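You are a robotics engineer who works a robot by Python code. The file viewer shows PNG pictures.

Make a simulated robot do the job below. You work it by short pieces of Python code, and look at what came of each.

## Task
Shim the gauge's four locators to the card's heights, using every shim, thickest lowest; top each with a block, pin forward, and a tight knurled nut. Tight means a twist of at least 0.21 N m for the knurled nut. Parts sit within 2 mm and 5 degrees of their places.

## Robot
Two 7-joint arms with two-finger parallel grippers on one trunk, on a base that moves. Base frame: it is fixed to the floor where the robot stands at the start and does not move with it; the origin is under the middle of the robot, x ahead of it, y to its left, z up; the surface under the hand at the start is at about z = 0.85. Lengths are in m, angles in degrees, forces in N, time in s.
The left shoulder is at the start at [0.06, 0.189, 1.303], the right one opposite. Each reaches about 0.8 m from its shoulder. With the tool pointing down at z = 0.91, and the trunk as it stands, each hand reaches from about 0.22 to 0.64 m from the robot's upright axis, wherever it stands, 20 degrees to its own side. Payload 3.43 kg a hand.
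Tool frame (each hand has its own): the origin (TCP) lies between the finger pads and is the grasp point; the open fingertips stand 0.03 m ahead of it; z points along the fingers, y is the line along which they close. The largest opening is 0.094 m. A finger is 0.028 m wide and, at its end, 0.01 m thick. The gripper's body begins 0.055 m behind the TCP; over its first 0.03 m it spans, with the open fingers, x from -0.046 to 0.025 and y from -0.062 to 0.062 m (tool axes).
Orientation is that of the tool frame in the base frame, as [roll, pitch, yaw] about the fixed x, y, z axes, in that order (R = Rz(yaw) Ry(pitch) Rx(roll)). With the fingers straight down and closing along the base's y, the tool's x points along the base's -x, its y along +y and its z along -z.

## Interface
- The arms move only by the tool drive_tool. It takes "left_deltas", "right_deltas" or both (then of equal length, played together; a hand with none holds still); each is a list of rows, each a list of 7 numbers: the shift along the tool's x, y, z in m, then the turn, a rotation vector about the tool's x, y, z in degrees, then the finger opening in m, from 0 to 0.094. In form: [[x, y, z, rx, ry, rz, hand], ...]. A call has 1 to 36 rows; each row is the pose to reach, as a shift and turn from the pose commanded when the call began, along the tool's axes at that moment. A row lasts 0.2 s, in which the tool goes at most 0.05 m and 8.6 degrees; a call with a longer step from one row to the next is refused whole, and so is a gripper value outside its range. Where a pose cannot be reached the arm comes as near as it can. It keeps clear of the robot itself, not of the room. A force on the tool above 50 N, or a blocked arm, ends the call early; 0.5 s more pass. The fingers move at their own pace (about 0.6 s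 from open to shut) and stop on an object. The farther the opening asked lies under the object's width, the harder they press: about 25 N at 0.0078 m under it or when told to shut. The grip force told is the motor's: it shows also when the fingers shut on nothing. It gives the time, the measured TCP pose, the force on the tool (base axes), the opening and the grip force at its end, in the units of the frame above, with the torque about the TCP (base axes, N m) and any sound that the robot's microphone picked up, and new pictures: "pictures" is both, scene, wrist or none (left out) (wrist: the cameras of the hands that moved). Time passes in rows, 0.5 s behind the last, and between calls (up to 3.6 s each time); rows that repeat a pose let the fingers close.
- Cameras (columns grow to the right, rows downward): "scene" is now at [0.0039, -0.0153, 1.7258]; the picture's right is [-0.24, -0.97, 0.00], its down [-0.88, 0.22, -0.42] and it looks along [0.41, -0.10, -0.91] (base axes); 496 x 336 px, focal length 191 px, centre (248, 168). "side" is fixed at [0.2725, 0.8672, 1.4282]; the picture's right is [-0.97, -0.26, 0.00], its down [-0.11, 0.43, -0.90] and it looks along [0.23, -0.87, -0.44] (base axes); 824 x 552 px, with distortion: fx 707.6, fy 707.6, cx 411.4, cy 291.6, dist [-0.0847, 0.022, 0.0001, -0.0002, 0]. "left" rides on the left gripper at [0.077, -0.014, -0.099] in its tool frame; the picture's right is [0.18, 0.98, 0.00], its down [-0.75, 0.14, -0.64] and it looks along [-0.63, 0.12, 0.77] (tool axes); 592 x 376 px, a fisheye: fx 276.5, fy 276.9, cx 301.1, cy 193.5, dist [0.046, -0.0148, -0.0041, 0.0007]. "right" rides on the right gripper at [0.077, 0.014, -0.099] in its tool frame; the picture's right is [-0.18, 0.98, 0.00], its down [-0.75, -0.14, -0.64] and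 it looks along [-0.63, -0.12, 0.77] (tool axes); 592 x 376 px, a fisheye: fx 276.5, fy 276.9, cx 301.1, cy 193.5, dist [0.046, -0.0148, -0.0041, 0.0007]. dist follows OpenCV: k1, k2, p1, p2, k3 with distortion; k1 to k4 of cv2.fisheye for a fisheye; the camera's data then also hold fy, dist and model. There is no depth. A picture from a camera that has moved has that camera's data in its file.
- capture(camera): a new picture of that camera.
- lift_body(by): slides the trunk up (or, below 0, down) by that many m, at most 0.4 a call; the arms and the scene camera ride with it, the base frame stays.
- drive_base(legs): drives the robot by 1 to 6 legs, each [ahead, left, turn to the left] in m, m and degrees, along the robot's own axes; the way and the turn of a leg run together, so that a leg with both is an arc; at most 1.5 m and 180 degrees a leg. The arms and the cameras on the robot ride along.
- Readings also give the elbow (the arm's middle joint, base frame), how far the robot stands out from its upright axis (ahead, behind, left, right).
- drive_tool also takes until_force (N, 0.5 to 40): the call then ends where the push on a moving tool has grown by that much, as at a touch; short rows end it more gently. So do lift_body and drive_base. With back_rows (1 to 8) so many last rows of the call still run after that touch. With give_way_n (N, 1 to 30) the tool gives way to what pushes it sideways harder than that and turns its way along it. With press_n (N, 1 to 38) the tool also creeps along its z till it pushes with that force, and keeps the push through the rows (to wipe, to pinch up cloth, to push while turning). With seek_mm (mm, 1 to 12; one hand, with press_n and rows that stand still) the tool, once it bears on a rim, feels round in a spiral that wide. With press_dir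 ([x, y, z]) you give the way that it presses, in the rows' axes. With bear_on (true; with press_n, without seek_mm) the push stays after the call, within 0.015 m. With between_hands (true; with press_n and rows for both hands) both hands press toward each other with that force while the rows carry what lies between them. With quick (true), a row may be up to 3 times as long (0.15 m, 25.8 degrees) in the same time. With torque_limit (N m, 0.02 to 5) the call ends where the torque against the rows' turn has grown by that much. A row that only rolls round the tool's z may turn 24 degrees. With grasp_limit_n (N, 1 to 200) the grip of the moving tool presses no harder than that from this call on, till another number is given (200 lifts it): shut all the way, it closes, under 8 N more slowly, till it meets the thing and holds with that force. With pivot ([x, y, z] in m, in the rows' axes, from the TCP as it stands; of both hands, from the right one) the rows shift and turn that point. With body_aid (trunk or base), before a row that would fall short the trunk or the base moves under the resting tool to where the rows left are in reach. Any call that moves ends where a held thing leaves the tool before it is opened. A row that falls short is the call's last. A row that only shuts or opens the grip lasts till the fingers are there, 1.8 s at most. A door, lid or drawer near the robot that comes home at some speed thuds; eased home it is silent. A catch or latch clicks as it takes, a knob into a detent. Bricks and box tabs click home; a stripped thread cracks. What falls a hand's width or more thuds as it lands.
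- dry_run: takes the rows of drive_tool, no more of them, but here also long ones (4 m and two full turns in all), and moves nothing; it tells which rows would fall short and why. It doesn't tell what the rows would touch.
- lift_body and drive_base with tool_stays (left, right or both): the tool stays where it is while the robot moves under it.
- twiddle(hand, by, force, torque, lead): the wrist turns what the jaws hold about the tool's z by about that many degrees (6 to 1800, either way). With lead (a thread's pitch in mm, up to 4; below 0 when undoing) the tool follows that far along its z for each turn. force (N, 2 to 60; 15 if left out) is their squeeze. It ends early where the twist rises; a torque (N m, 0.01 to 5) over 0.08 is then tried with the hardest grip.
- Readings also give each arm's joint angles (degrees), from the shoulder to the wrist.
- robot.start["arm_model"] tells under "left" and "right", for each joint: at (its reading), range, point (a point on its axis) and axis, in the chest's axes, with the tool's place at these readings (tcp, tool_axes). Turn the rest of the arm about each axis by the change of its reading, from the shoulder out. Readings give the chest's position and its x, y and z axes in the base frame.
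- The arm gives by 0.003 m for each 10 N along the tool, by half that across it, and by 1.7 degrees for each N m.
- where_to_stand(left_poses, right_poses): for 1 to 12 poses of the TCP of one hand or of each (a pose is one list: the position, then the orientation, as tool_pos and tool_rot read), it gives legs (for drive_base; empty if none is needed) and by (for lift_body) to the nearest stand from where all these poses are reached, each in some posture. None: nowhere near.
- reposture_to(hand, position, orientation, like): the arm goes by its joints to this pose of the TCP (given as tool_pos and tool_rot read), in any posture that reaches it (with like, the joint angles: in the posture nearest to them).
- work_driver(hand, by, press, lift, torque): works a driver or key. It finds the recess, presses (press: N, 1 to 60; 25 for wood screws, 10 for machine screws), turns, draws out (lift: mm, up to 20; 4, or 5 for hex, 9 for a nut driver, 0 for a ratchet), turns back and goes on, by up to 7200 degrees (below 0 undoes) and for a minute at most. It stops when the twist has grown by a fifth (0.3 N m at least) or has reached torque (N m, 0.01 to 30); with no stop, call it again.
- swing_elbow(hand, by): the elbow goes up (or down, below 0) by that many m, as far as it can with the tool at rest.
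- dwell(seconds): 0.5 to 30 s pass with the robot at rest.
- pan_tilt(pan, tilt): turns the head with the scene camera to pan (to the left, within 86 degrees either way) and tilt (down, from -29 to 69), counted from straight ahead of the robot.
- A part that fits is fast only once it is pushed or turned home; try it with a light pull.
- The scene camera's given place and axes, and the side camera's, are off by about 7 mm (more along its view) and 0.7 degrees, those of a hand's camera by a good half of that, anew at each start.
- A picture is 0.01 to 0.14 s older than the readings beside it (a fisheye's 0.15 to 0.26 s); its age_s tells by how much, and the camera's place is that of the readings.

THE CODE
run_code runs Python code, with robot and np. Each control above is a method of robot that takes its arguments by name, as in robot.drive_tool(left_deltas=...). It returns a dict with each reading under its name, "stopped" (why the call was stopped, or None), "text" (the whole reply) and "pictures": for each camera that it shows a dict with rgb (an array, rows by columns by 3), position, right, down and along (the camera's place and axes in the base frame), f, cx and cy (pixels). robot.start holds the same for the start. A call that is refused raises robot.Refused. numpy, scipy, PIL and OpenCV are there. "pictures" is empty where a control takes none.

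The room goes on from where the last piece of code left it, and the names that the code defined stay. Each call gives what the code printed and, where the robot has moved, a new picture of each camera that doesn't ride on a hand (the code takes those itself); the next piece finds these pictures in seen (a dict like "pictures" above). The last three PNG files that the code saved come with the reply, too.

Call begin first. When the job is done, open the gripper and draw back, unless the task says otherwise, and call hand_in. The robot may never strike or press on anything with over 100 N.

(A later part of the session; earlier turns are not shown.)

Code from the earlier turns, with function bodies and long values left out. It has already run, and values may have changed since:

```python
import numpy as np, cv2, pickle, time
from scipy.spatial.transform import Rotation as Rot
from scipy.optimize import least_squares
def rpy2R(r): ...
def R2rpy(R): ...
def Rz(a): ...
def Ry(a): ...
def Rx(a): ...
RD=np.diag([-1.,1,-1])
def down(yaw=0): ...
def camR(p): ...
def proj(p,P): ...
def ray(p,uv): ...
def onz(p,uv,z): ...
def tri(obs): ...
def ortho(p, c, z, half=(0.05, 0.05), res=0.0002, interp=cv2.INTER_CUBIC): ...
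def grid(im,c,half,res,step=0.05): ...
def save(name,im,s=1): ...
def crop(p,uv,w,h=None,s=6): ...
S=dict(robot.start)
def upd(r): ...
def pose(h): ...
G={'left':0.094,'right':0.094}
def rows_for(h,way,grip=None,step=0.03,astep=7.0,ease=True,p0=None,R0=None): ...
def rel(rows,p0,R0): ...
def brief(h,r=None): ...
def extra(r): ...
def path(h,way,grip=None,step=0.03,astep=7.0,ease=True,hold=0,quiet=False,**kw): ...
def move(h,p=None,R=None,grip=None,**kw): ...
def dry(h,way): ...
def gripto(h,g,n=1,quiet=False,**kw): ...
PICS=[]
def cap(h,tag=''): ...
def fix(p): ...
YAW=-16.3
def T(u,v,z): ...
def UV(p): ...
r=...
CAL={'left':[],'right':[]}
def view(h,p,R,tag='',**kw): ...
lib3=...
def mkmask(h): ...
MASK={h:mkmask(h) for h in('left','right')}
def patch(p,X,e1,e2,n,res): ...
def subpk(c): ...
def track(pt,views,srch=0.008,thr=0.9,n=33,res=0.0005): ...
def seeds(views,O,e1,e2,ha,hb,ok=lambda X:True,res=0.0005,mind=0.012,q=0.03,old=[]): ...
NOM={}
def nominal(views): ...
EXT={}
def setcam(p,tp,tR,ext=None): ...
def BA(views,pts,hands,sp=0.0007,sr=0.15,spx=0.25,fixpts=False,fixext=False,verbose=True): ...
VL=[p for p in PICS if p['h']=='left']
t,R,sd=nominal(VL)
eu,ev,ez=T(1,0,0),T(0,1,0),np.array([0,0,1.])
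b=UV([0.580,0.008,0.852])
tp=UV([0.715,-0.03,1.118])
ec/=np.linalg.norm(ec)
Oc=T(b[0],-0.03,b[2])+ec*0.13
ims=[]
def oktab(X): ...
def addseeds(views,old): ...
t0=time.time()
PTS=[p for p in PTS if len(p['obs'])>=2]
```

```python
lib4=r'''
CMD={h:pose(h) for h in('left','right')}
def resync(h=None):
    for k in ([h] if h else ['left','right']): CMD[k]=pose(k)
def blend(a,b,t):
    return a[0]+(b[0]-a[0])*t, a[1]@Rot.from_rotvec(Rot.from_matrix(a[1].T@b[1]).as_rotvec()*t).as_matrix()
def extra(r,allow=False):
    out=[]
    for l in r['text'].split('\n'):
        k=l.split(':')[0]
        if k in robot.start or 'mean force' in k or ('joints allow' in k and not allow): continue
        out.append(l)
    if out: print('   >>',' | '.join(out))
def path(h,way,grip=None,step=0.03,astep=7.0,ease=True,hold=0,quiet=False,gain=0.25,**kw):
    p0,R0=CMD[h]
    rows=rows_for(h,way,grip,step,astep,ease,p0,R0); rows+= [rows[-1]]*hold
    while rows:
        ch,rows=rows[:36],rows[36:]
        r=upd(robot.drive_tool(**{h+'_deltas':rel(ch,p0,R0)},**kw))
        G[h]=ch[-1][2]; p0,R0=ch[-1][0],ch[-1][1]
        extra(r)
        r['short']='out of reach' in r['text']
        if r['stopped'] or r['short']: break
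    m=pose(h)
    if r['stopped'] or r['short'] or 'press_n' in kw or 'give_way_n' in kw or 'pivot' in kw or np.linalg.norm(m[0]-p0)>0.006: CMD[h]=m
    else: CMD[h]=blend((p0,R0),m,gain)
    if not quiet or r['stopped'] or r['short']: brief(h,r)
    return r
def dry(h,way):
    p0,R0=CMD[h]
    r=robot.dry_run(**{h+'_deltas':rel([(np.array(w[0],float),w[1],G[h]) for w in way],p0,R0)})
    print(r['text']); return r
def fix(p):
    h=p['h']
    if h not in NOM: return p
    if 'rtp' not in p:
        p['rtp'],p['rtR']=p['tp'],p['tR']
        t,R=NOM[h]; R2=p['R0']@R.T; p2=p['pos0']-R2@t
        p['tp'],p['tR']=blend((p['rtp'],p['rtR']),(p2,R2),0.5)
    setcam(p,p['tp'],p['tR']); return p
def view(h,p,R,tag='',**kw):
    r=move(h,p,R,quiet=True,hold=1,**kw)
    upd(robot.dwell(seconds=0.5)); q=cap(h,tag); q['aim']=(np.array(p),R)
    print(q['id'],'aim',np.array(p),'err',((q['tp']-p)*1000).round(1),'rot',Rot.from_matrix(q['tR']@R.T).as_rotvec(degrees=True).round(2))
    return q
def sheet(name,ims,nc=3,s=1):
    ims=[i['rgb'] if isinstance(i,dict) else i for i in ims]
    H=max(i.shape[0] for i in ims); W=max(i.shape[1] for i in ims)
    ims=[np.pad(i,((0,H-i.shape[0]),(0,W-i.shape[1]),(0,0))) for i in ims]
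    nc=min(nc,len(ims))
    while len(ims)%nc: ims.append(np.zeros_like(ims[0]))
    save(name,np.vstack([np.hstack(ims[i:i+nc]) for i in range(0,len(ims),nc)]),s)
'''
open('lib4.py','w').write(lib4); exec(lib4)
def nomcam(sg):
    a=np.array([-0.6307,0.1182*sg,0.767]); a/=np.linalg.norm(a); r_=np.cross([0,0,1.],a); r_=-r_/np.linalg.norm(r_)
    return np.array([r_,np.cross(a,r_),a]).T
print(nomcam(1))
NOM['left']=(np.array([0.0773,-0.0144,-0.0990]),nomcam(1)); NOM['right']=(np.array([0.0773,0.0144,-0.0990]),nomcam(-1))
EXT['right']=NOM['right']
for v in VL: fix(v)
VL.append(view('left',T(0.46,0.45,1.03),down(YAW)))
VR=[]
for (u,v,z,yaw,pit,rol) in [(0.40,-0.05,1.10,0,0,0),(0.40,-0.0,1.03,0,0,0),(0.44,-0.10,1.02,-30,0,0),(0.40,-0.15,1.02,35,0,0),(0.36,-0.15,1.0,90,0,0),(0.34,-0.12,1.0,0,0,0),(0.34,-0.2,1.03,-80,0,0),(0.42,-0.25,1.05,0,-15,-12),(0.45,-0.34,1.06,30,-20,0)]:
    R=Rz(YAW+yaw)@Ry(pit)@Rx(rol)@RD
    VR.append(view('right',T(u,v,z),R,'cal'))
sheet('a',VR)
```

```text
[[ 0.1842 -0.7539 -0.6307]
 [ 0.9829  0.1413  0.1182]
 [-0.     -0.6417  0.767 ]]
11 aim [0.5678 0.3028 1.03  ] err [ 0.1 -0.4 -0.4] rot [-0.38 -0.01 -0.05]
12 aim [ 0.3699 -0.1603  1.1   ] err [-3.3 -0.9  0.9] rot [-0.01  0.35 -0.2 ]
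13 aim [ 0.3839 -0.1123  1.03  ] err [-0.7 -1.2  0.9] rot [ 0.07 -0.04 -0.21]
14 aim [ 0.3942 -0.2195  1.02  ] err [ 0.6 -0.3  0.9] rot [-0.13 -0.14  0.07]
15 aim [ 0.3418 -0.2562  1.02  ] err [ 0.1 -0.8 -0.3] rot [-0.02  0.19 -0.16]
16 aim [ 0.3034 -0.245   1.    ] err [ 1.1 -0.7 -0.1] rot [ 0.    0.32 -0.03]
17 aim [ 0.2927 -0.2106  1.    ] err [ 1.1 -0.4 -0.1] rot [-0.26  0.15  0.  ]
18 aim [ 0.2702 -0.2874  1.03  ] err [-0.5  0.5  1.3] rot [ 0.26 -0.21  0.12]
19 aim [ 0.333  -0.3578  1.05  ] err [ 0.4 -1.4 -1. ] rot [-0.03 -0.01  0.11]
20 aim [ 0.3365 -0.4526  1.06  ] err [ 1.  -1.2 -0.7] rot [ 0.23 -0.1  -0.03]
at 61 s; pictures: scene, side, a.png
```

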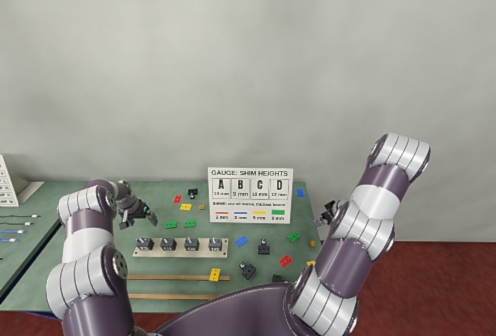

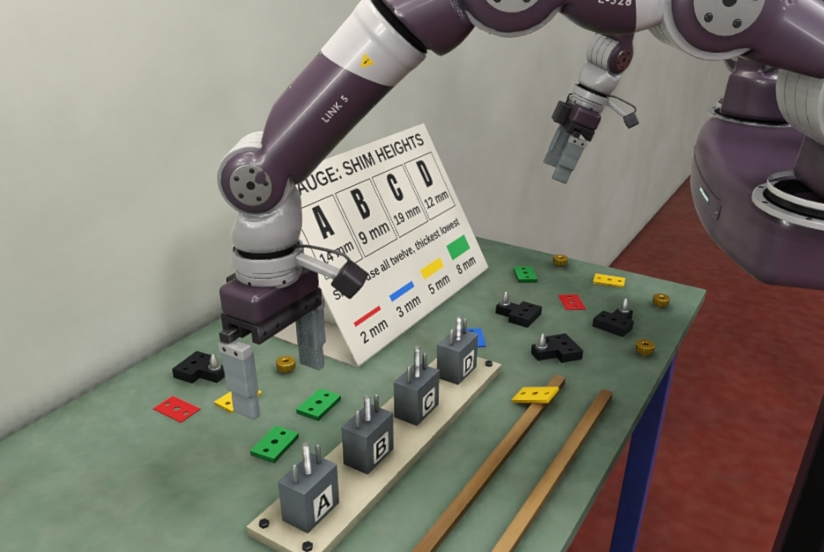

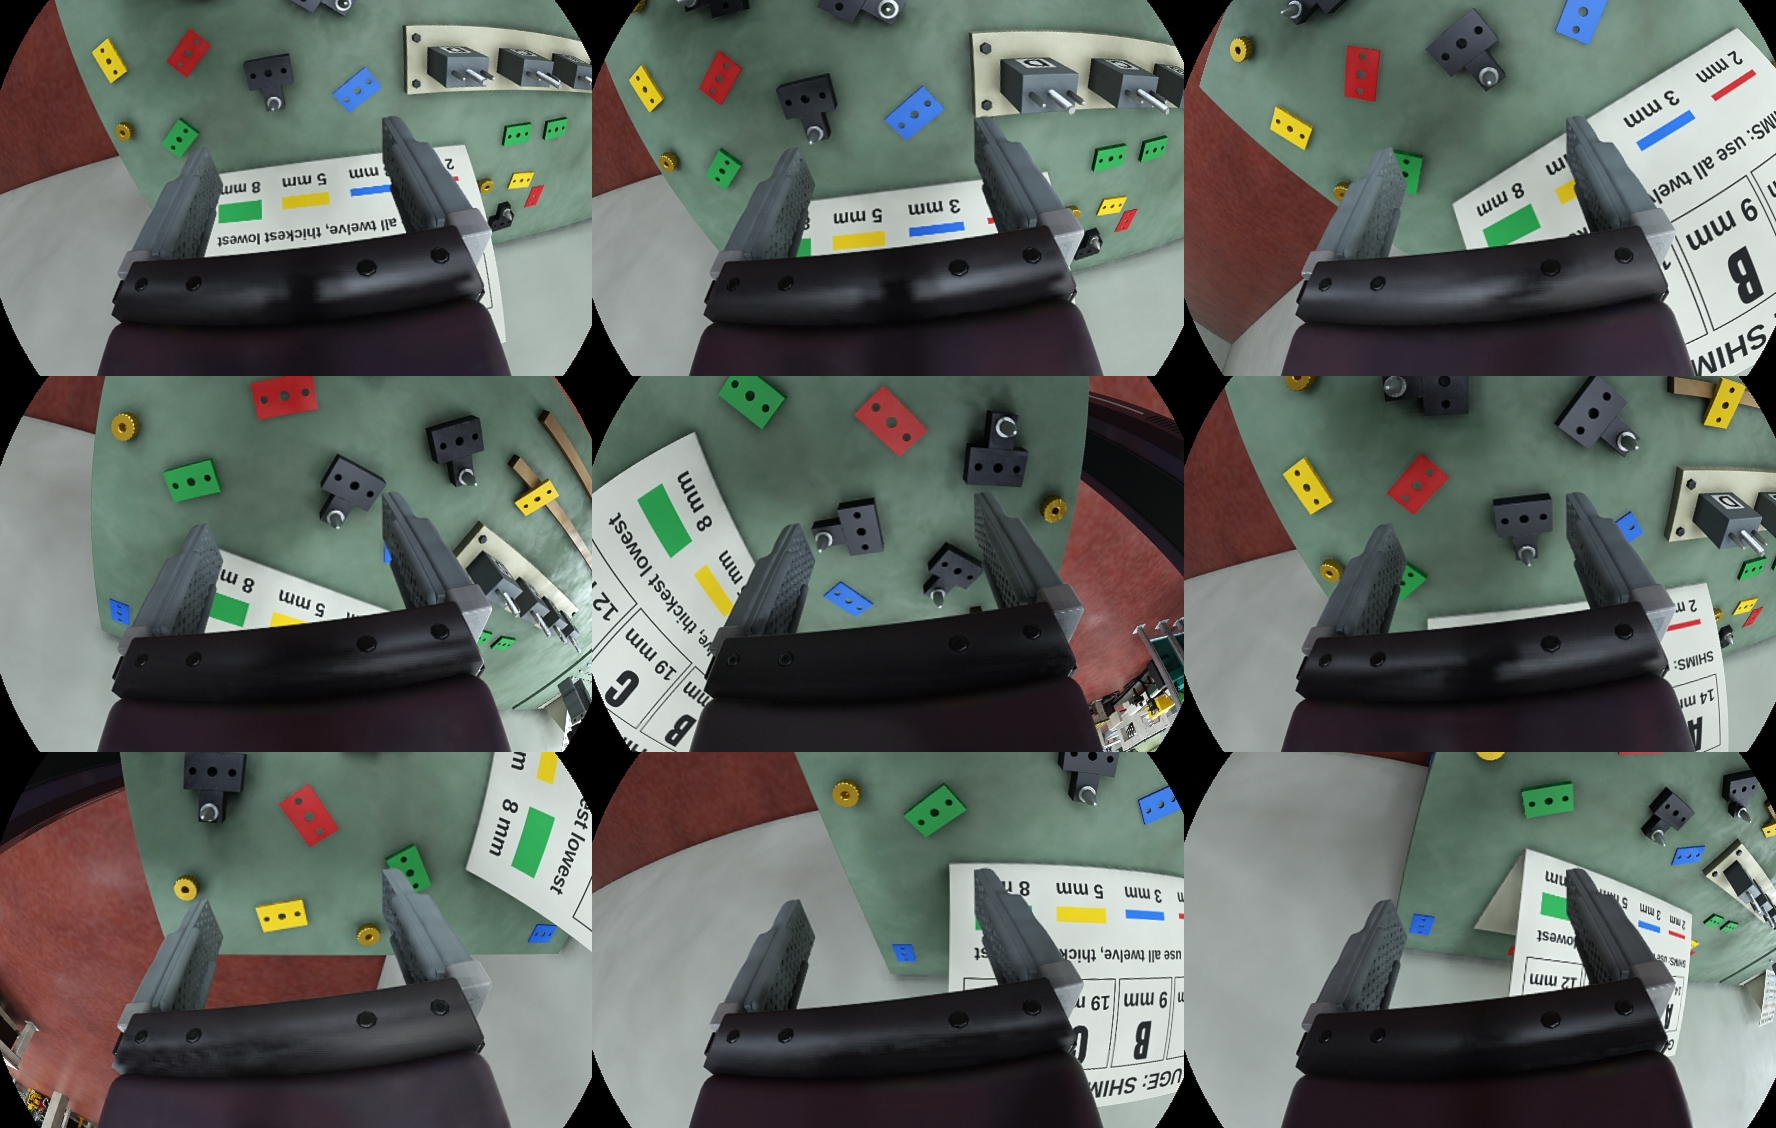

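```python
for (u,v,z,yaw,pit,rol) in [(0.56,-0.37,1.06,40,-22,0)]:
    R=Rz(YAW+yaw)@Ry(pit)@Rx(rol)@RD
    VR.append(view('right',T(u,v,z),R,'cal'))
save('a',VR[-1]['rgb'],2.5)
ALL=VL+VR
PTS+=addseeds(VR,PTS); print(len(PTS))
for p in PTS: track(p,ALL,srch=0.009)
PTS=[p for p in PTS if len(p['obs'])>=2]
BA(ALL,PTS,['left','right'],sp=0.0004,sr=0.06,spx=0.15,verbose=False)
for p in PTS: track(p,ALL,srch=0.002,thr=0.92)
BA(ALL,PTS,['left','right'],sp=0.0004,sr=0.06,spx=0.15)
for h in EXT: print(h,(EXT[h][0]-NOM[h][0])*1000,Rot.from_matrix(EXT[h][1]@NOM[h][1].T).as_rotvec(degrees=True))
for v in VR: print(((v['etp']-v['aim'][0])*1000).round(1),Rot.from_matrix(v['etR']@v['aim'][1].T).as_rotvec(degrees=True).round(2))
```

```text
21 aim [ 0.4336 -0.5123  1.06  ] err [ 0.6 -0.6 -1.4] rot [ 0.03  0.11 -0.04]
208
it 30 pts 161 ext change [ 0.0333 -0.0127 -0.1623  0.0058 -0.0083 -0.01    0.1223 -0.089  -0.126  -0.0239 -0.0194  0.0152] sd [0.2741 0.2933 0.7137 0.0412 0.0415 0.0398 0.2436 0.2378 0.7133 0.0336 0.0361 0.0402]
0 l 47 med px 0.05 [ 0.25 -0.32 -1.48  0.09  0.02 -0.  ]
1 l 43 med px 0.06 [-0.13  0.04  0.38 -0.07  0.    0.03]
2 l 44 med px 0.05 [ 0.13 -0.34 -0.15 -0.01  0.08 -0.04]
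3 l 57 med px 0.07 [ 0.67 -0.19  0.3  -0.04 -0.06 -0.04]
4 l 43 med px 0.08 [-0.22  0.24  0.73 -0.03  0.06  0.  ]
5 l 38 med px 0.03 [ 0.16 -0.08  0.27  0.05 -0.01  0.01]
6 l 49 med px 0.06 [-0.08 -0.27  0.15  0.02 -0.05  0.  ]
7 l 11 med px 0.12 [-0.5  -0.73  0.09 -0.06  0.01  0.01]
8 l 13 med px 0.07 [ 0.36  0.12 -0.26  0.   -0.01  0.03]
9 l 32 med px 0.05 [-0.25  0.27  0.21  0.06 -0.01 -0.01]
10 l 66 med px 0.04 [-0.04  0.25  0.02 -0.02 -0.01  0.03]
11 l 22 med px 0.08 [-0.43  0.48 -0.24 -0.01  0.06  0.01]
12 r 51 med px 0.06 [ 0.22  0.64  0.   -0.    0.02  0.02]
13 r 49 med px 0.07 [ 0.28  0.06 -0.07  0.02  0.05 -0.  ]
14 r 76 med px 0.06 [-0.71  0.   -0.05  0.01 -0.04 -0.01]
15 r 37 med px 0.07 [ 0.23 -0.27  0.35 -0.01 -0.06  0.02]
16 r 53 med px 0.05 [ 0.05  0.33  0.44 -0.   -0.04 -0.  ]
17 r 32 med px 0.07 [-0.01  0.25 -0.01  0.06 -0.02 -0.05]
18 r 31 med px 0.05 [ 0.08  0.1  -0.6   0.02  0.04 -0.01]
19 r 53 med px 0.05 [ 0.24 -0.32 -0.13  0.06 -0.02 -0.03]
20 r 17 med px 0.10 [-0.18  0.17 -0.01 -0.05 -0.03  0.05]
21 r 15 med px 0.06 [-0.08 -0.41  0.09 -0.   -0.    0.02]
left [-6.4379  2.0661  3.5203] [ 0.4642 -0.1774 -0.1442]
right [ 0.4632  2.4007 -2.3716] [-0.319  -0.1278 -0.4363]
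[-3.1 -0.3  0.9] [-0.01  0.37 -0.18]
[-0.4 -1.1  0.8] [ 0.09  0.01 -0.21]
[-0.2 -0.3  0.8] [-0.12 -0.18  0.06]
[ 0.3 -1.1  0.1] [-0.03  0.14 -0.15]
[ 1.1 -0.4  0.3] [-0.    0.28 -0.04]
[ 1.  -0.1 -0.1] [-0.2   0.13 -0.05]
[-0.5  0.6  0.7] [ 0.28 -0.17  0.11]
[ 0.6 -1.7 -1.1] [ 0.03 -0.03  0.08]
[ 0.8 -1.1 -0.7] [ 0.18 -0.12  0.02]
[ 0.5 -1.  -1.3] [ 0.03  0.11 -0.02]
at 64 s; pictures: scene, side, a.png
```

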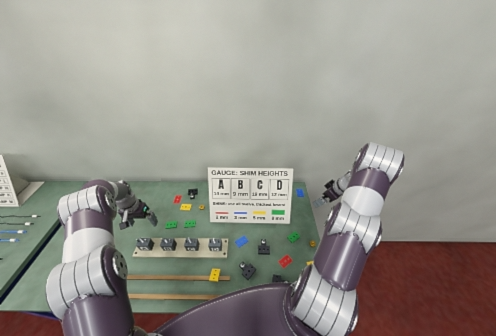

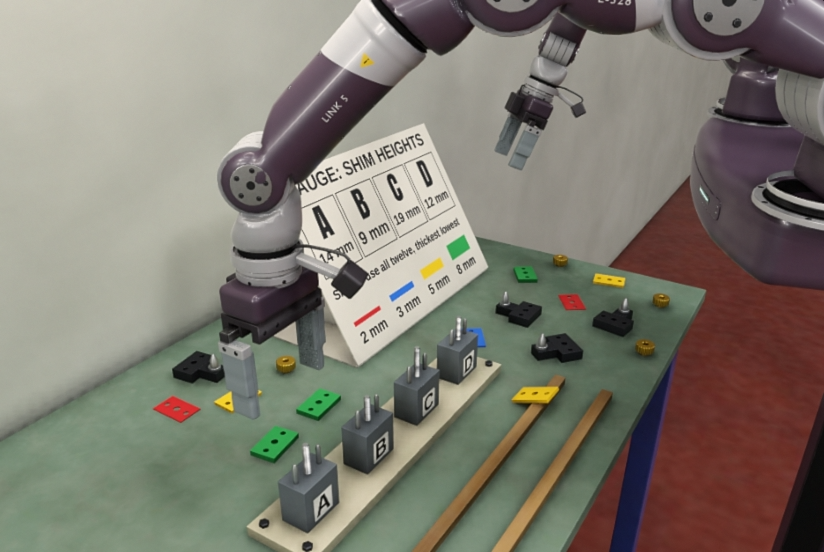

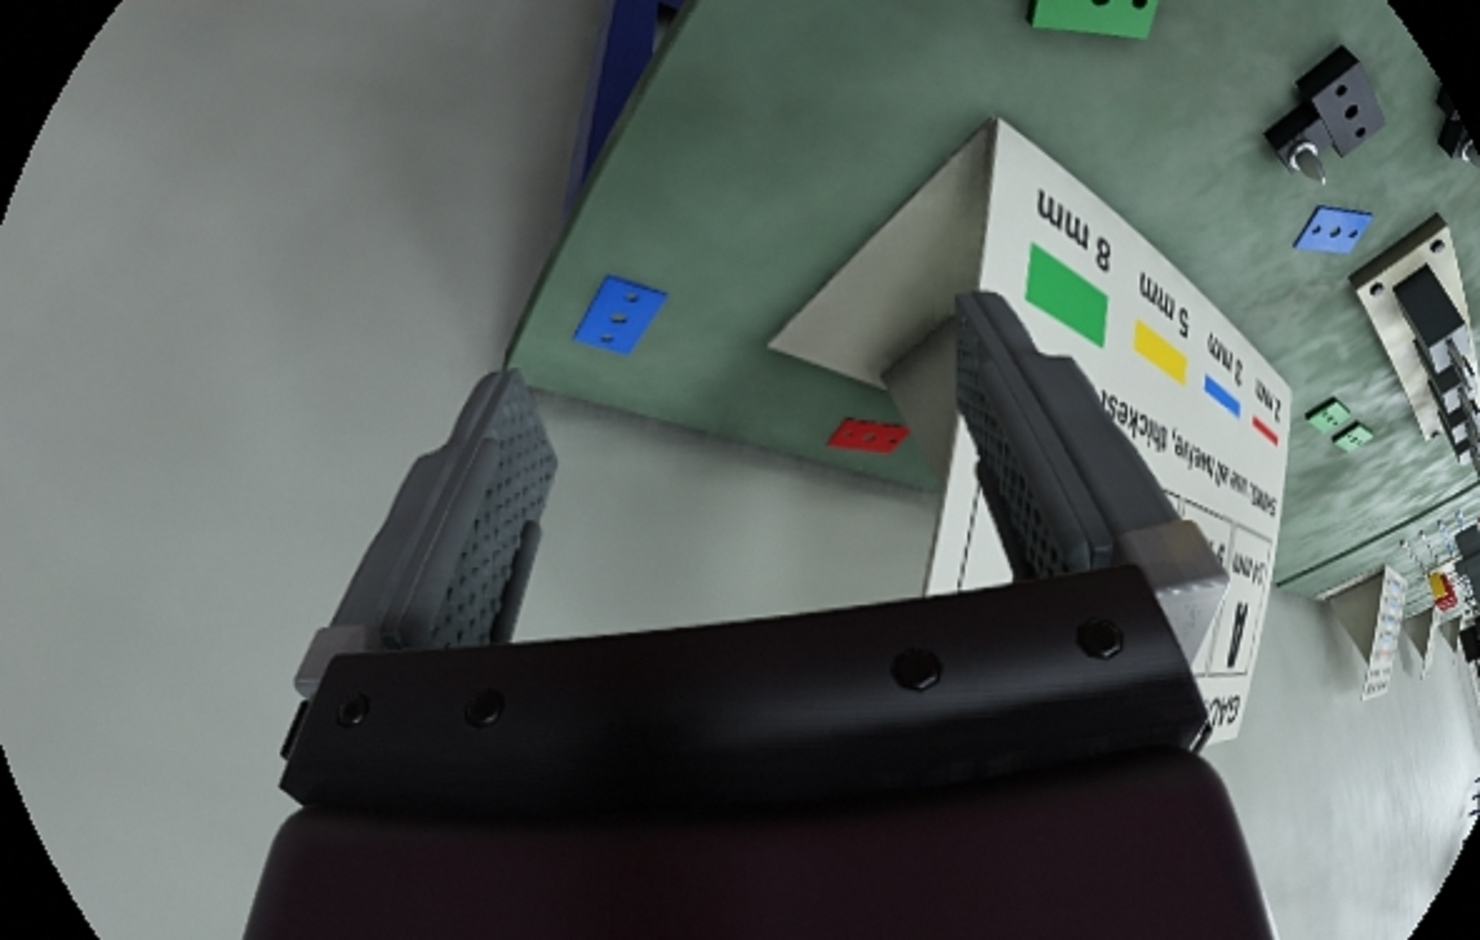

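```python
def orthoT(p,c,z,half,res,yaw=None,mask=False,interp=cv2.INTER_CUBIC):
    # c in base xy ; picture up = direction yaw, left = yaw+90
    yaw=YAW if yaw is None else yaw
    nx=int(round(2*half[0]/res)); ny=int(round(2*half[1]/res))
    a=-(np.arange(nx)-(nx-1)/2)*res; b=-(np.arange(ny)-(ny-1)/2)*res
    Rr=Rz(yaw); Gd=np.array([c[0],c[1],z])+a[:,None,None]*Rr[:,0]+b[None,:,None]*Rr[:,1]
    uv=proj(p,Gd).astype(np.float32)
    im=cv2.remap(p['rgb'],uv[...,0],uv[...,1],interp)
    if mask: return im,cv2.remap(MASK[p['h']],uv[...,0],uv[...,1],cv2.INTER_NEAREST),Gd
    return im
def mosaic(views,c=(0.51,0.08),half=(0.38,0.55),res=0.0007,z=0.853):
    best=None
    for v in views:
        im,m,Gd=orthoT(v,T(c[0],c[1],0),z,half,res,mask=True)
        d=Gd-v['position']; sc=np.abs(d[...,2])/np.linalg.norm(d,axis=-1)**2.5*(m>0)
        if best is None: best=sc; out=im*(m>0)[...,None].astype(np.uint8)
        else:
            k=sc>best; out[k]=im[k]; best=np.maximum(best,sc)
    return grid(out,c,half,res)
save('a',mosaic(ALL))
tb=[p for p in PTS if abs(p['e1'][2])<1e-6 and len(p['obs'])>=4]
for p in sorted(tb,key=lambda p:UV(p['X'])[1]): print(UV(p['X']),len(p['obs']))
cd=np.array([UV(p['X']) for p in PTS if abs(p['e1'][2])>1e-6 and len(p['obs'])>=4])
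A=np.c_[np.ones(len(cd)),cd[:,1],cd[:,2]-0.85]; k=np.linalg.lstsq(A,cd[:,0],rcond=None)[0]; print('card u=',k,np.std(A@k-cd[:,0]))
v=VR[-1]
for n,uv in dict(red=(868,436),blue=(619,316),cardbr=(997,118),cardback=(768,346),wallcorner=(505,385),wall2=(930,490),strut=(885,385)).items():
    print(n,UV(onz(v,(np.array(uv)+.5)/2.5-.5,0.852)))
```

```text
[ 0.2997 -0.3233  0.857 ] 4
[ 0.3474 -0.3142  0.8569] 5
[ 0.3017 -0.3076  0.8568] 5
[ 0.3205 -0.3035  0.8567] 5
[ 0.3394 -0.2997  0.8566] 5
[ 0.2936 -0.2931  0.8566] 5
[ 0.3409 -0.283   0.8559] 5
[ 0.4758 -0.2584  0.8591] 5
[ 0.4951 -0.2546  0.8591] 4
[ 0.4659 -0.2428  0.859 ] 6
[ 0.455  -0.227   0.8588] 6
[ 0.4646 -0.2117  0.8581] 6
[ 0.3801 -0.1981  0.8527] 6
[ 0.3523 -0.1853  0.8525] 7
[ 0.3492 -0.1548  0.8523] 7
[ 0.3996 -0.1078  0.8665] 9
[ 0.3996 -0.1075  0.8665] 10
[ 0.4004 -0.0859  0.8665] 10
[ 0.4345 -0.0852  0.8696] 4
[ 0.3998 -0.0844  0.8665] 9
[ 0.4007 -0.0698  0.8663] 7
[ 0.4014 -0.0697  0.8664] 7
[ 0.3064 -0.0183  0.8665] 5
[ 0.4484 -0.0147  0.8534] 8
[0.4576 0.007  0.8538] 6
[0.4466 0.017  0.854 ] 5
[0.4357 0.0329 0.8538] 4
[0.4176 0.0336 0.8527] 6
[0.6245 0.2471 0.8631] 4
[0.5268 0.2668 0.8552] 6
[0.5428 0.2744 0.8584] 11
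[0.542  0.2939 0.8583] 10
[0.6251 0.312  0.8553] 6
[0.5401 0.3122 0.8582] 11
[0.523  0.3209 0.8544] 9
[0.6482 0.3392 0.8549] 6
[0.6501 0.3586 0.8548] 7
[0.6648 0.3626 0.8547] 6
[0.5227 0.3627 0.8545] 5
[0.6297 0.3643 0.8541] 8
[0.6357 0.3653 0.8544] 8
[0.5414 0.3659 0.8567] 5
[0.5558 0.3691 0.8583] 4
[0.678  0.3874 0.851 ] 5
[0.5368 0.3917 0.8582] 8
[0.5298 0.41   0.8581] 9
[0.5164 0.4151 0.8547] 5
[0.549  0.4166 0.8573] 5
[0.679  0.417  0.8507] 5
card u= [0.5424 0.0309 0.5729] 0.001697925697651682
red [ 0.7884 -0.1136  0.852 ]
blue [ 0.7457 -0.3293  0.852 ]
cardbr [ 0.5409 -0.2309  0.852 ]
cardback [ 0.7326 -0.2373  0.852 ]
wallcorner [ 0.8361 -0.3741  0.852 ]
wall2 [ 0.8354 -0.003   0.852 ]
strut [ 0.7317 -0.1441  0.852 ]
at 64 s; pictures: a.png
```

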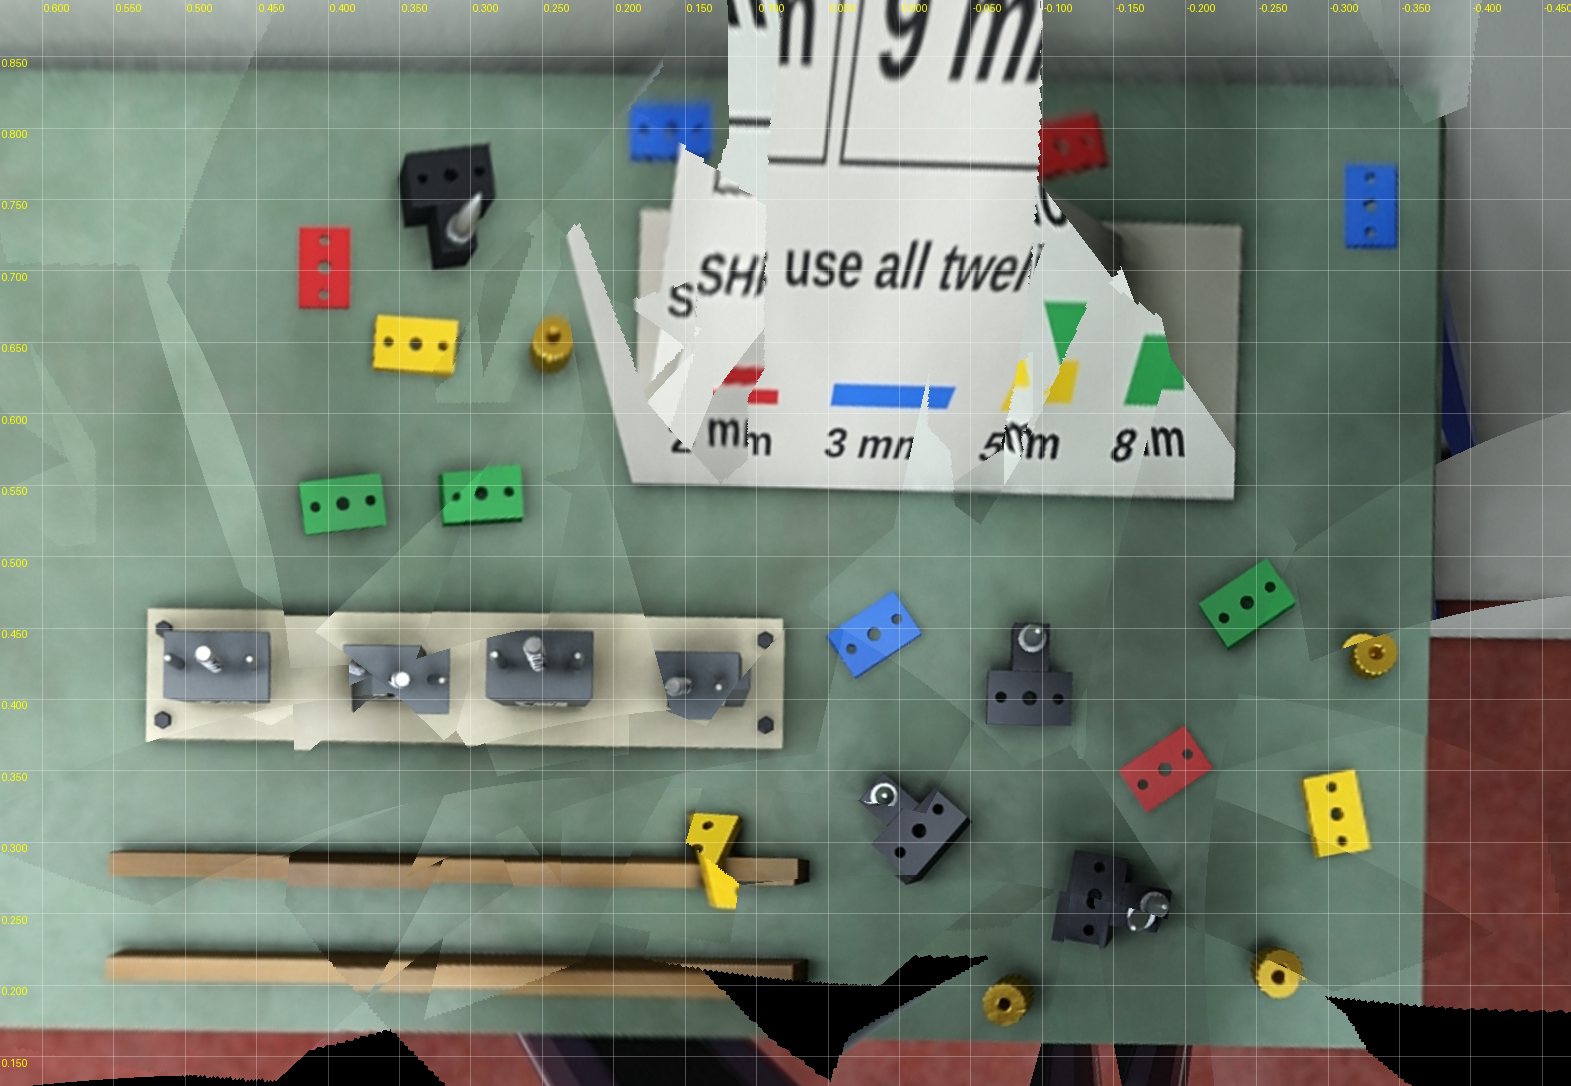

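```python
def zoomX(v,X,w=90,h=None,s=6):
    im,o=crop(v,proj(v,X),w,h,s); return im,o
ims=[]
for i,X in [(1,T(0.412,0.25,0.925)),(3,T(0.412,0.25,0.925)),(2,T(0.412,0.25,0.925)),(2,T(0.412,0.365,0.925)),(1,T(0.412,0.14,0.925)),(13,T(0.412,0.14,0.925))]:
    im,o=zoomX(PICS[i],X,100,84,6); print(i,o); ims.append(im)
sheet('a',ims)
ims=[]
for i,X,z in [(8,T(0.536,0.39,0),0.8582),(4,T(0.35,-0.186,0),0.8524),(16,T(0.351,-0.186,0),0.8524),(14,T(0.41,-0.091,0),0.8665),(15,T(0.43,-0.333,0),0.866),(13,T(0.446,0.018,0),0.8535)]:
    ims.append(orthoT(PICS[i],X,z,(0.05,0.05),0.0002))
sheet('b',ims)
```

```text
1 (163, 54)
3 (287, -27)
2 (263, 9)
2 (409, 51)
1 (46, 45)
13 (412, 53)
at 64 s; pictures: a.png, b.png
```

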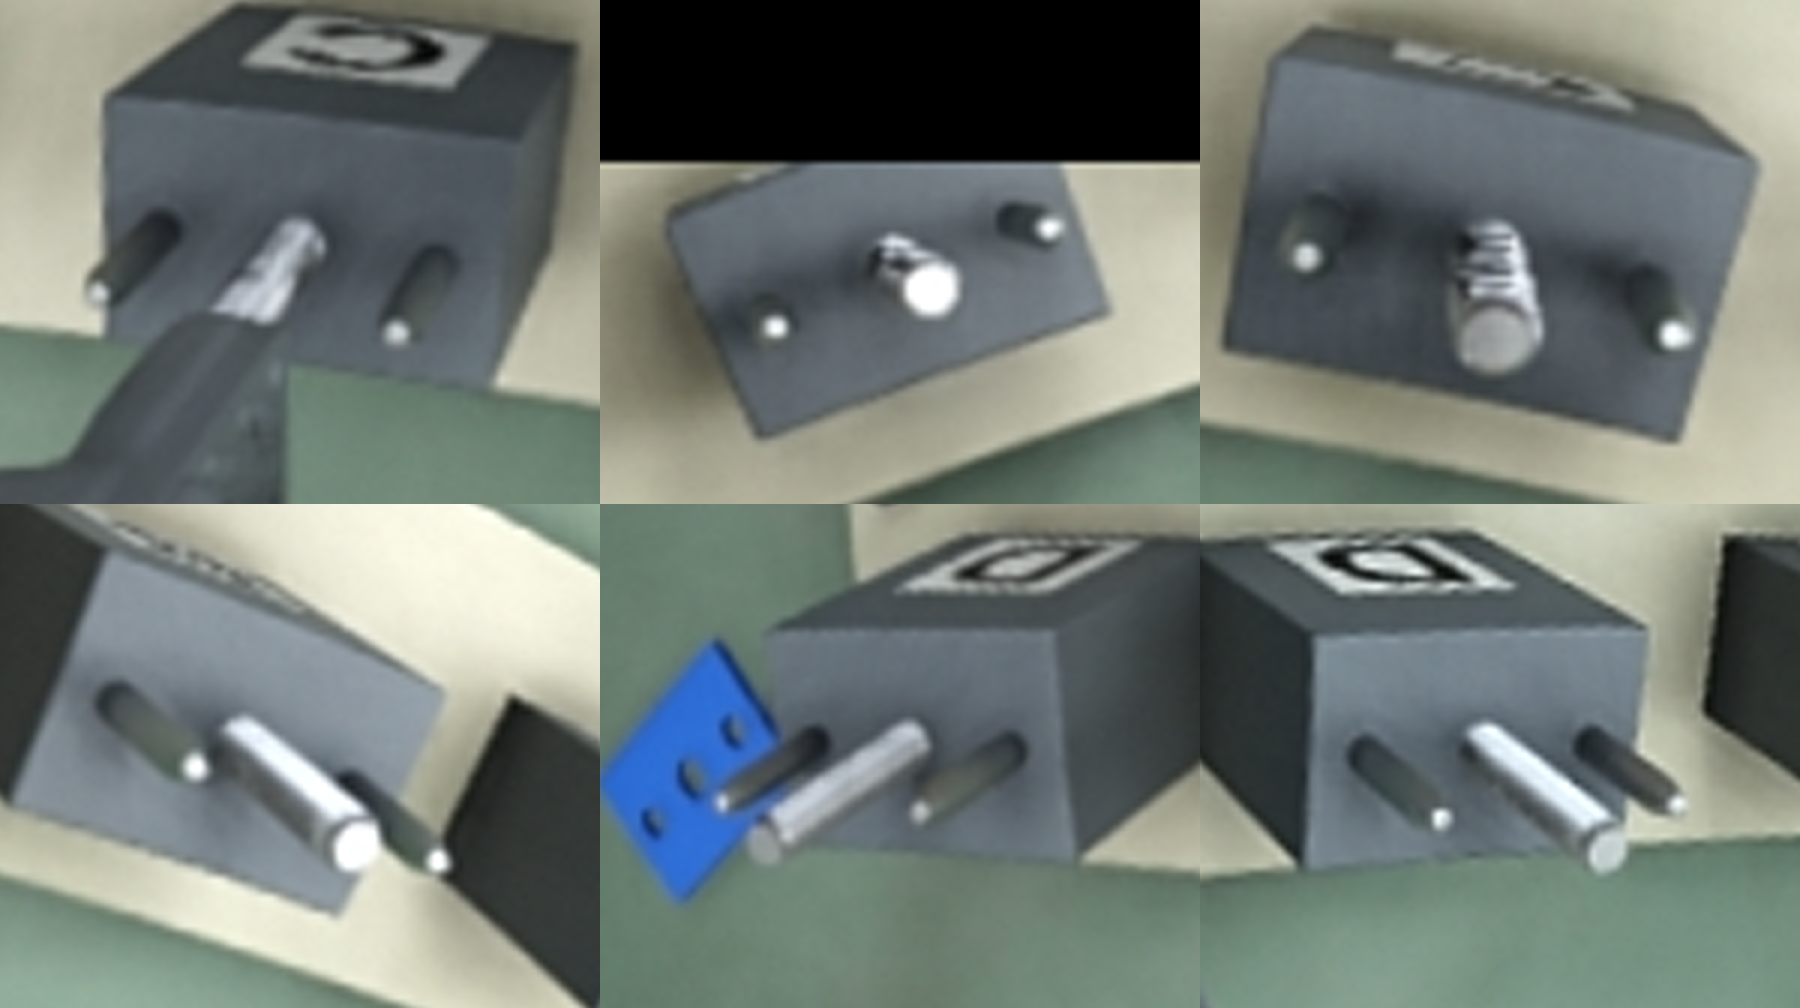

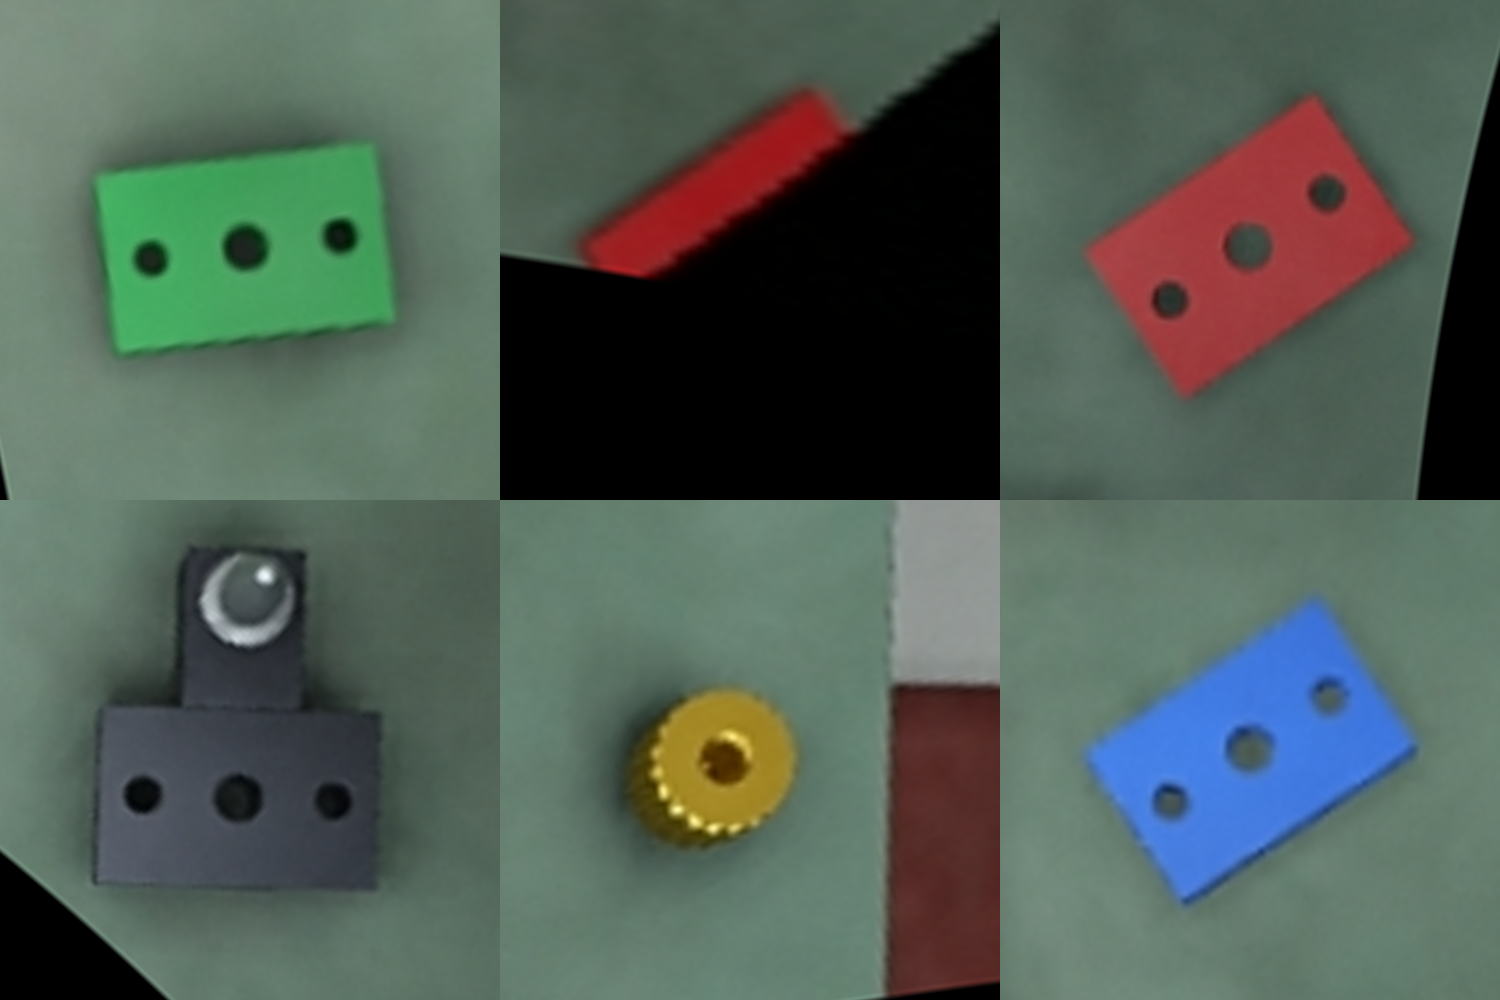

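```python
def px(o,x,y,s=6): return np.array([o[0]+(x%600-(s-1)/2)/s,o[1]+(y%504-(s-1)/2)/s])
o1,o3,o2=(163,54),(287,-27),(263,9)
F={'fr':[(1,o1,105,100),(3,o3,667,218),(2,o2,1275,57)],'fl':[(1,o1,517,140),(2,o2,1757,165)],'bl':[(1,o1,492,385),(3,o3,1111,311),(2,o2,1678,442)],'br':[(3,o3,760,438),(2,o2,1224,347)],
'd1':[(1,o1,98,293),(3,o3,775,326),(2,o2,1306,256)],'d2':[(1,o1,396,330),(3,o3,1047,227),(2,o2,1673,335)],'st':[(3,o3,929,290),(2,o2,1493,337)]}
oa,ob=(46,45),(412,53)
F.update({'Dfr':[(1,oa,768,632),(13,ob,1313,636)],'Dfl':[(1,oa,1057,630),(13,ob,1645,629)],'Dd1':[(1,oa,722,803),(13,ob,1441,818)],'Dd2':[(1,oa,919,812),(13,ob,1677,803)],'Dst':[(1,oa,765,847),(13,ob,1606,852)]})
for k,l in F.items():
    X,e=tri([(PICS[i],px(o,x,y)) for i,o,x,y in l]); print(k,UV(X),np.abs(e).max())
```

```text
fr [0.3947 0.2216 0.9217] 0.45
fl [0.3959 0.2762 0.9185] 0.5
bl [0.4311 0.2759 0.9183] 0.31
br [0.4303 0.2204 0.9181] 0.01
d1 [0.4126 0.2293 0.9435] 0.17
d2 [0.4131 0.2673 0.9436] 0.37
st [0.4137 0.2484 0.9593] 0.11
Dfr [0.3935 0.1111 0.9196] 0.01
Dfl [0.3943 0.1662 0.9192] 0.49
Dd1 [0.4109 0.1195 0.9444] 0.15
Dd2 [0.4112 0.1574 0.9445] 0.05
Dst [0.4118 0.1383 0.9561] 0.13
at 64 s; pictures: none, as the robot has not moved
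```

```python
lib5=r'''
from scipy.ndimage import map_coordinates
def seg(a,b,sp=0.002,trim=0.0015):
    a=np.array(a,float); b=np.array(b,float); L=np.linalg.norm(b-a); t=(b-a)/L
    s=np.linspace(trim,L-trim,max(2,int(L/sp))); return np.c_[a+s[:,None]*t,np.tile(t,(len(s),1))]
def circ(c,r,n=16):
    a=(np.arange(n)+.5)*2*np.pi/n
    return np.c_[c[0]+r*np.cos(a),c[1]+r*np.sin(a),np.full(n,c[2]),-np.sin(a),np.cos(a),np.zeros(n)]
def rect(c,hx,hy,sp=0.002):
    C=[np.array(c)+[sx*hx,sy*hy,0] for sx,sy in[(-1,-1),(1,-1),(1,1),(-1,1)]]
    return np.vstack([seg(C[i],C[(i+1)%4],sp) for i in range(4)])
def verts(c,hx,hy,z0,z1,sp=0.002):
    return np.vstack([seg([c[0]+sx*hx,c[1]+sy*hy,z0],[c[0]+sx*hx,c[1]+sy*hy,z1],sp) for sx in(-1,1) for sy in(-1,1)])
def xf(E,t,R): return np.c_[E[:,:3]@R.T+t,E[:,3:6]@R.T]
def box(lo,hi,t=np.zeros(3),R=np.eye(3)): return (np.array(lo,float),np.array(hi,float),np.array(t,float),R)
def hidden(o,P,boxes):
    hid=np.zeros(len(P),bool)
    for lo,hi,t,R in boxes:
        a=(o-t)@R; d=(P-t)@R-a; d=np.where(np.abs(d)<1e-9,1e-9,d)
        t1=(lo-a)/d; t2=(hi-a)/d
        tn=np.minimum(t1,t2).max(1); tf=np.maximum(t1,t2).min(1)
        hid|=(tn<tf)&(tn<1)&(tf>0)
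    return hid
def handboxes(v,m=0.002):
    w=v['w']/2; t,R=v['etp'],v['etR']; B=[box([-0.05,-0.066,-0.09],[0.024,0.066,-0.05],t,R)]
    for s in(-1,1):
        for (y1,z0,z1) in[(0.011,0.0,0.03),(0.02,-0.06,0.005)]:
            ys=sorted([s*(w-m),s*(w+y1+m)]); B.append(box([-0.014-m,ys[0],z0],[0.014+m,ys[1],z1+m],t,R))
    return B
def inimg(uv,b=4): return (uv[:,0]>b)&(uv[:,0]<591-b)&(uv[:,1]>b)&(uv[:,1]<375-b)&(np.hypot(uv[:,0]-301,uv[:,1]-193)<288)
def edgesearch(v,E,rng,ming=3.0):
    uv=proj(v,E[:,:3]); t=proj(v,E[:,:3]+1e-4*E[:,3:6])-uv; L=np.linalg.norm(t,axis=1); t/=L[:,None]+1e-12
    n=np.c_[-t[:,1],t[:,0]]
    s=np.arange(-rng-1,rng+1.01,0.25)
    if 'f32' not in v: v['f32']=v['rgb'].astype(np.float32)
    pr=0
    for k in(-1,0,1):
        Q=(uv[:,None]+s[None,:,None]*n[:,None]+k*t[:,None]*0.8).astype(np.float32)
        pr=pr+cv2.remap(v['f32'],Q[...,0],Q[...,1],cv2.INTER_CUBIC)/3
    g=np.linalg.norm(pr[:,4:]-pr[:,:-4],axis=-1); s=s[2:-2]
    pk=np.zeros(g.shape,bool); pk[:,1:-1]=(g[:,1:-1]>=g[:,2:])&(g[:,1:-1]>=g[:,:-2])
    sc=np.sqrt(g)*pk*np.exp(-0.5*(s/(0.8*rng))**2)
    i=np.clip(np.argmax(sc,1),1,len(s)-2); a=np.arange(len(E))
    g0,g1,g2=g[a,i-1],g[a,i],g[a,i+1]; d=s[i]+0.25*np.clip(0.5*(g0-g2)/np.minimum(g0-2*g1+g2,-1e-6),-1,1)
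    ok=(sc[a,i]>0)&(g1>ming)&inimg(uv)
    return uv+d[:,None]*n,n,ok,g1
def fitmodel(views,model,x0,scale,prior=None,rngs=(4,2.5,1.5,1.2),setup=None,hand=True,maxd=0.42,ming=4.0):
    # model(x)->(edges,boxes) ; setup(x) may move the cameras
    x=np.array(x0,float); x0=x.copy(); scale=np.array(scale,float)
    for rng in rngs:
        if setup: setup(x)
        E,B=model(x); D=[]
        for v in views:
            vis=~hidden(v['position'],E[:,:3],B+(handboxes(v) if hand else [])+v.get('occ',[]))&(np.linalg.norm(E[:,:3]-v['position'],axis=1)<maxd)
            I=np.nonzero(vis)[0]
            if len(I)==0: continue
            q,n,ok,g=edgesearch(v,E[I],rng,ming); D.append((v,I[ok],q[ok],n[ok],np.minimum(1,np.sqrt(g[ok]/25))))
        def f(y):
            xx=x+y*scale
            if setup: setup(xx)
            E,B=model(xx); r=np.concatenate([((proj(v,E[I,:3])-q)*n).sum(1)*w for v,I,q,n,w in D])
            c=max(0.25,rng*0.2); r=np.sign(r)*c*np.sqrt(np.log1p((r/c)**2))/0.3
            if prior is not None: r=np.r_[r,(xx-x0)/np.array(prior)]
            return r
        s=least_squares(f,np.zeros(len(x)),method='lm',diff_step=None,max_nfev=60*len(x),xtol=1e-4,ftol=1e-5); x=x+s.x*scale
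    if setup: setup(x)
    E,B=model(x); e=np.concatenate([((proj(v,E[I,:3])-q)*n).sum(1) for v,I,q,n,w in D])
    sd=np.sqrt(np.diag(np.linalg.pinv(s.jac.T@s.jac)))*scale
    return x,dict(n=len(e),med=float(np.median(np.abs(e))),sd=sd,D=D)
def overlay(v,E,X=None,w=130,h=110,s=5,boxes=None,col=(255,0,255)):
    c=proj(v,X if X is not None else E[:,:3].mean(0)); im,o=crop(v,c,w,h,s); im=im.copy()
    P=E[:,:3]
    if boxes is not None: P=P[~hidden(v['position'],P,boxes)]
    for q in proj(v,P):
        q=(q-o)*s+(s-1)/2
        if np.abs(q).max()<5000: cv2.circle(im,(int(round(q[0]*16)),int(round(q[1]*16))),16,col,-1,cv2.LINE_AA,4)
    return im
HX,HY=0.018,0.028
STACK={k:0.0 for k in 'ABCD'}
def gaugemodel(g,tops=False):
    # g: x,y,yaw,ztop,pitch,hx,hy,zplate,phx,phy,pdx
    t=np.array([g[0],g[1],0]); R=Rz(g[2]); E=[]; B=[]; e=0.0004
    for i,k in enumerate('ABCD'):
        y=(1.5-i)*g[4]
        E+=[rect([0,y,g[3]],g[5],g[6],0.00251),verts([0,y],g[5],g[6],0.868,0.915,0.004),rect([0,y,g[7]],g[5],g[6],0.00351)]
        B.append(box([-g[5]+e,y-g[6]+e,0.85],[g[5]-e,y+g[6]-e,g[3]-e],t,R))
        for dy,r_,zt in[(0,0.005,0.962),(-0.019,0.004,0.946),(0.019,0.004,0.946)]: B.append(box([-r_,y+dy-r_,g[3]],[r_,y+dy+r_,zt],t,R))
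        if STACK[k]>0: B.append(box([-g[5]-0.001,y-g[6]-0.001,g[3]+0.001],[g[5]+0.001,y+g[6]+0.001,g[3]+STACK[k]+0.001],t,R))
    E.append(rect([g[10],0,g[7]],g[8],g[9],0.00731))
    return xf(np.vstack(E),t,R),B
'''
open('lib5.py','w').write(lib5); exec(lib5)
def seg(a,b,sp=0.002,trim=0.0015,n=None):
    a=np.array(a,float); b=np.array(b,float); L=np.linalg.norm(b-a); t=(b-a)/L
    s=np.linspace(trim,L-trim,n or max(2,int(L/sp))); return np.c_[a+s[:,None]*t,np.tile(t,(len(s),1))]
def rect(c,hx,hy,sp=None,n=(12,20)):
    C=[np.array(c)+[sx*hx,sy*hy,0] for sx,sy in[(-1,-1),(1,-1),(1,1),(-1,1)]]
    if sp and sp>0.007: n=(12,60)
    return np.vstack([seg(C[i],C[(i+1)%4],n=n[i%2]) for i in range(4)])
c=T(0.4137,0.3035,0)
g0=[c[0],c[1],-17.05,0.919,0.110,0.018,0.028,0.860,0.045,0.22,0]
GV=[PICS[i] for i in (0,1,2,3,4,5,6,7,8,9,10,11,12,13)]
g,info=fitmodel(GV,gaugemodel,g0,[1e-3,1e-3,.1]+[1e-3]*8)
print(g,UV([g[0],g[1],0]),info['n'],info['med'],info['sd']*1000)
E,B=gaugemodel(g)
def postc(k,z=None,gg=None):
    gg=g if gg is None else gg
    return np.array([gg[0],gg[1],0])+Rz(gg[2])@np.array([0,(1.5-'ABCD'.index(k))*gg[4],gg[3] if z is None else z])
save('a',overlay(PICS[1],E,postc('C')+T(0,0.03,0),520,200,3,B+handboxes(PICS[1])))
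save('b',overlay(PICS[13],E,postc('D'),200,140,6,B+handboxes(PICS[13])))
```

```text
[  0.4821   0.175  -17.1061   0.9203   0.1101   0.0178   0.0276   0.8646   0.0449   0.2199  -0.0002] [0.4136 0.3033 0.    ] 4664 0.1848251536656856 [0.0113 0.0126 3.4895 0.0343 0.0133 0.0088 0.0134 0.0472 0.0145 0.045  0.0171]
at 64 s; pictures: a.png, b.png
```

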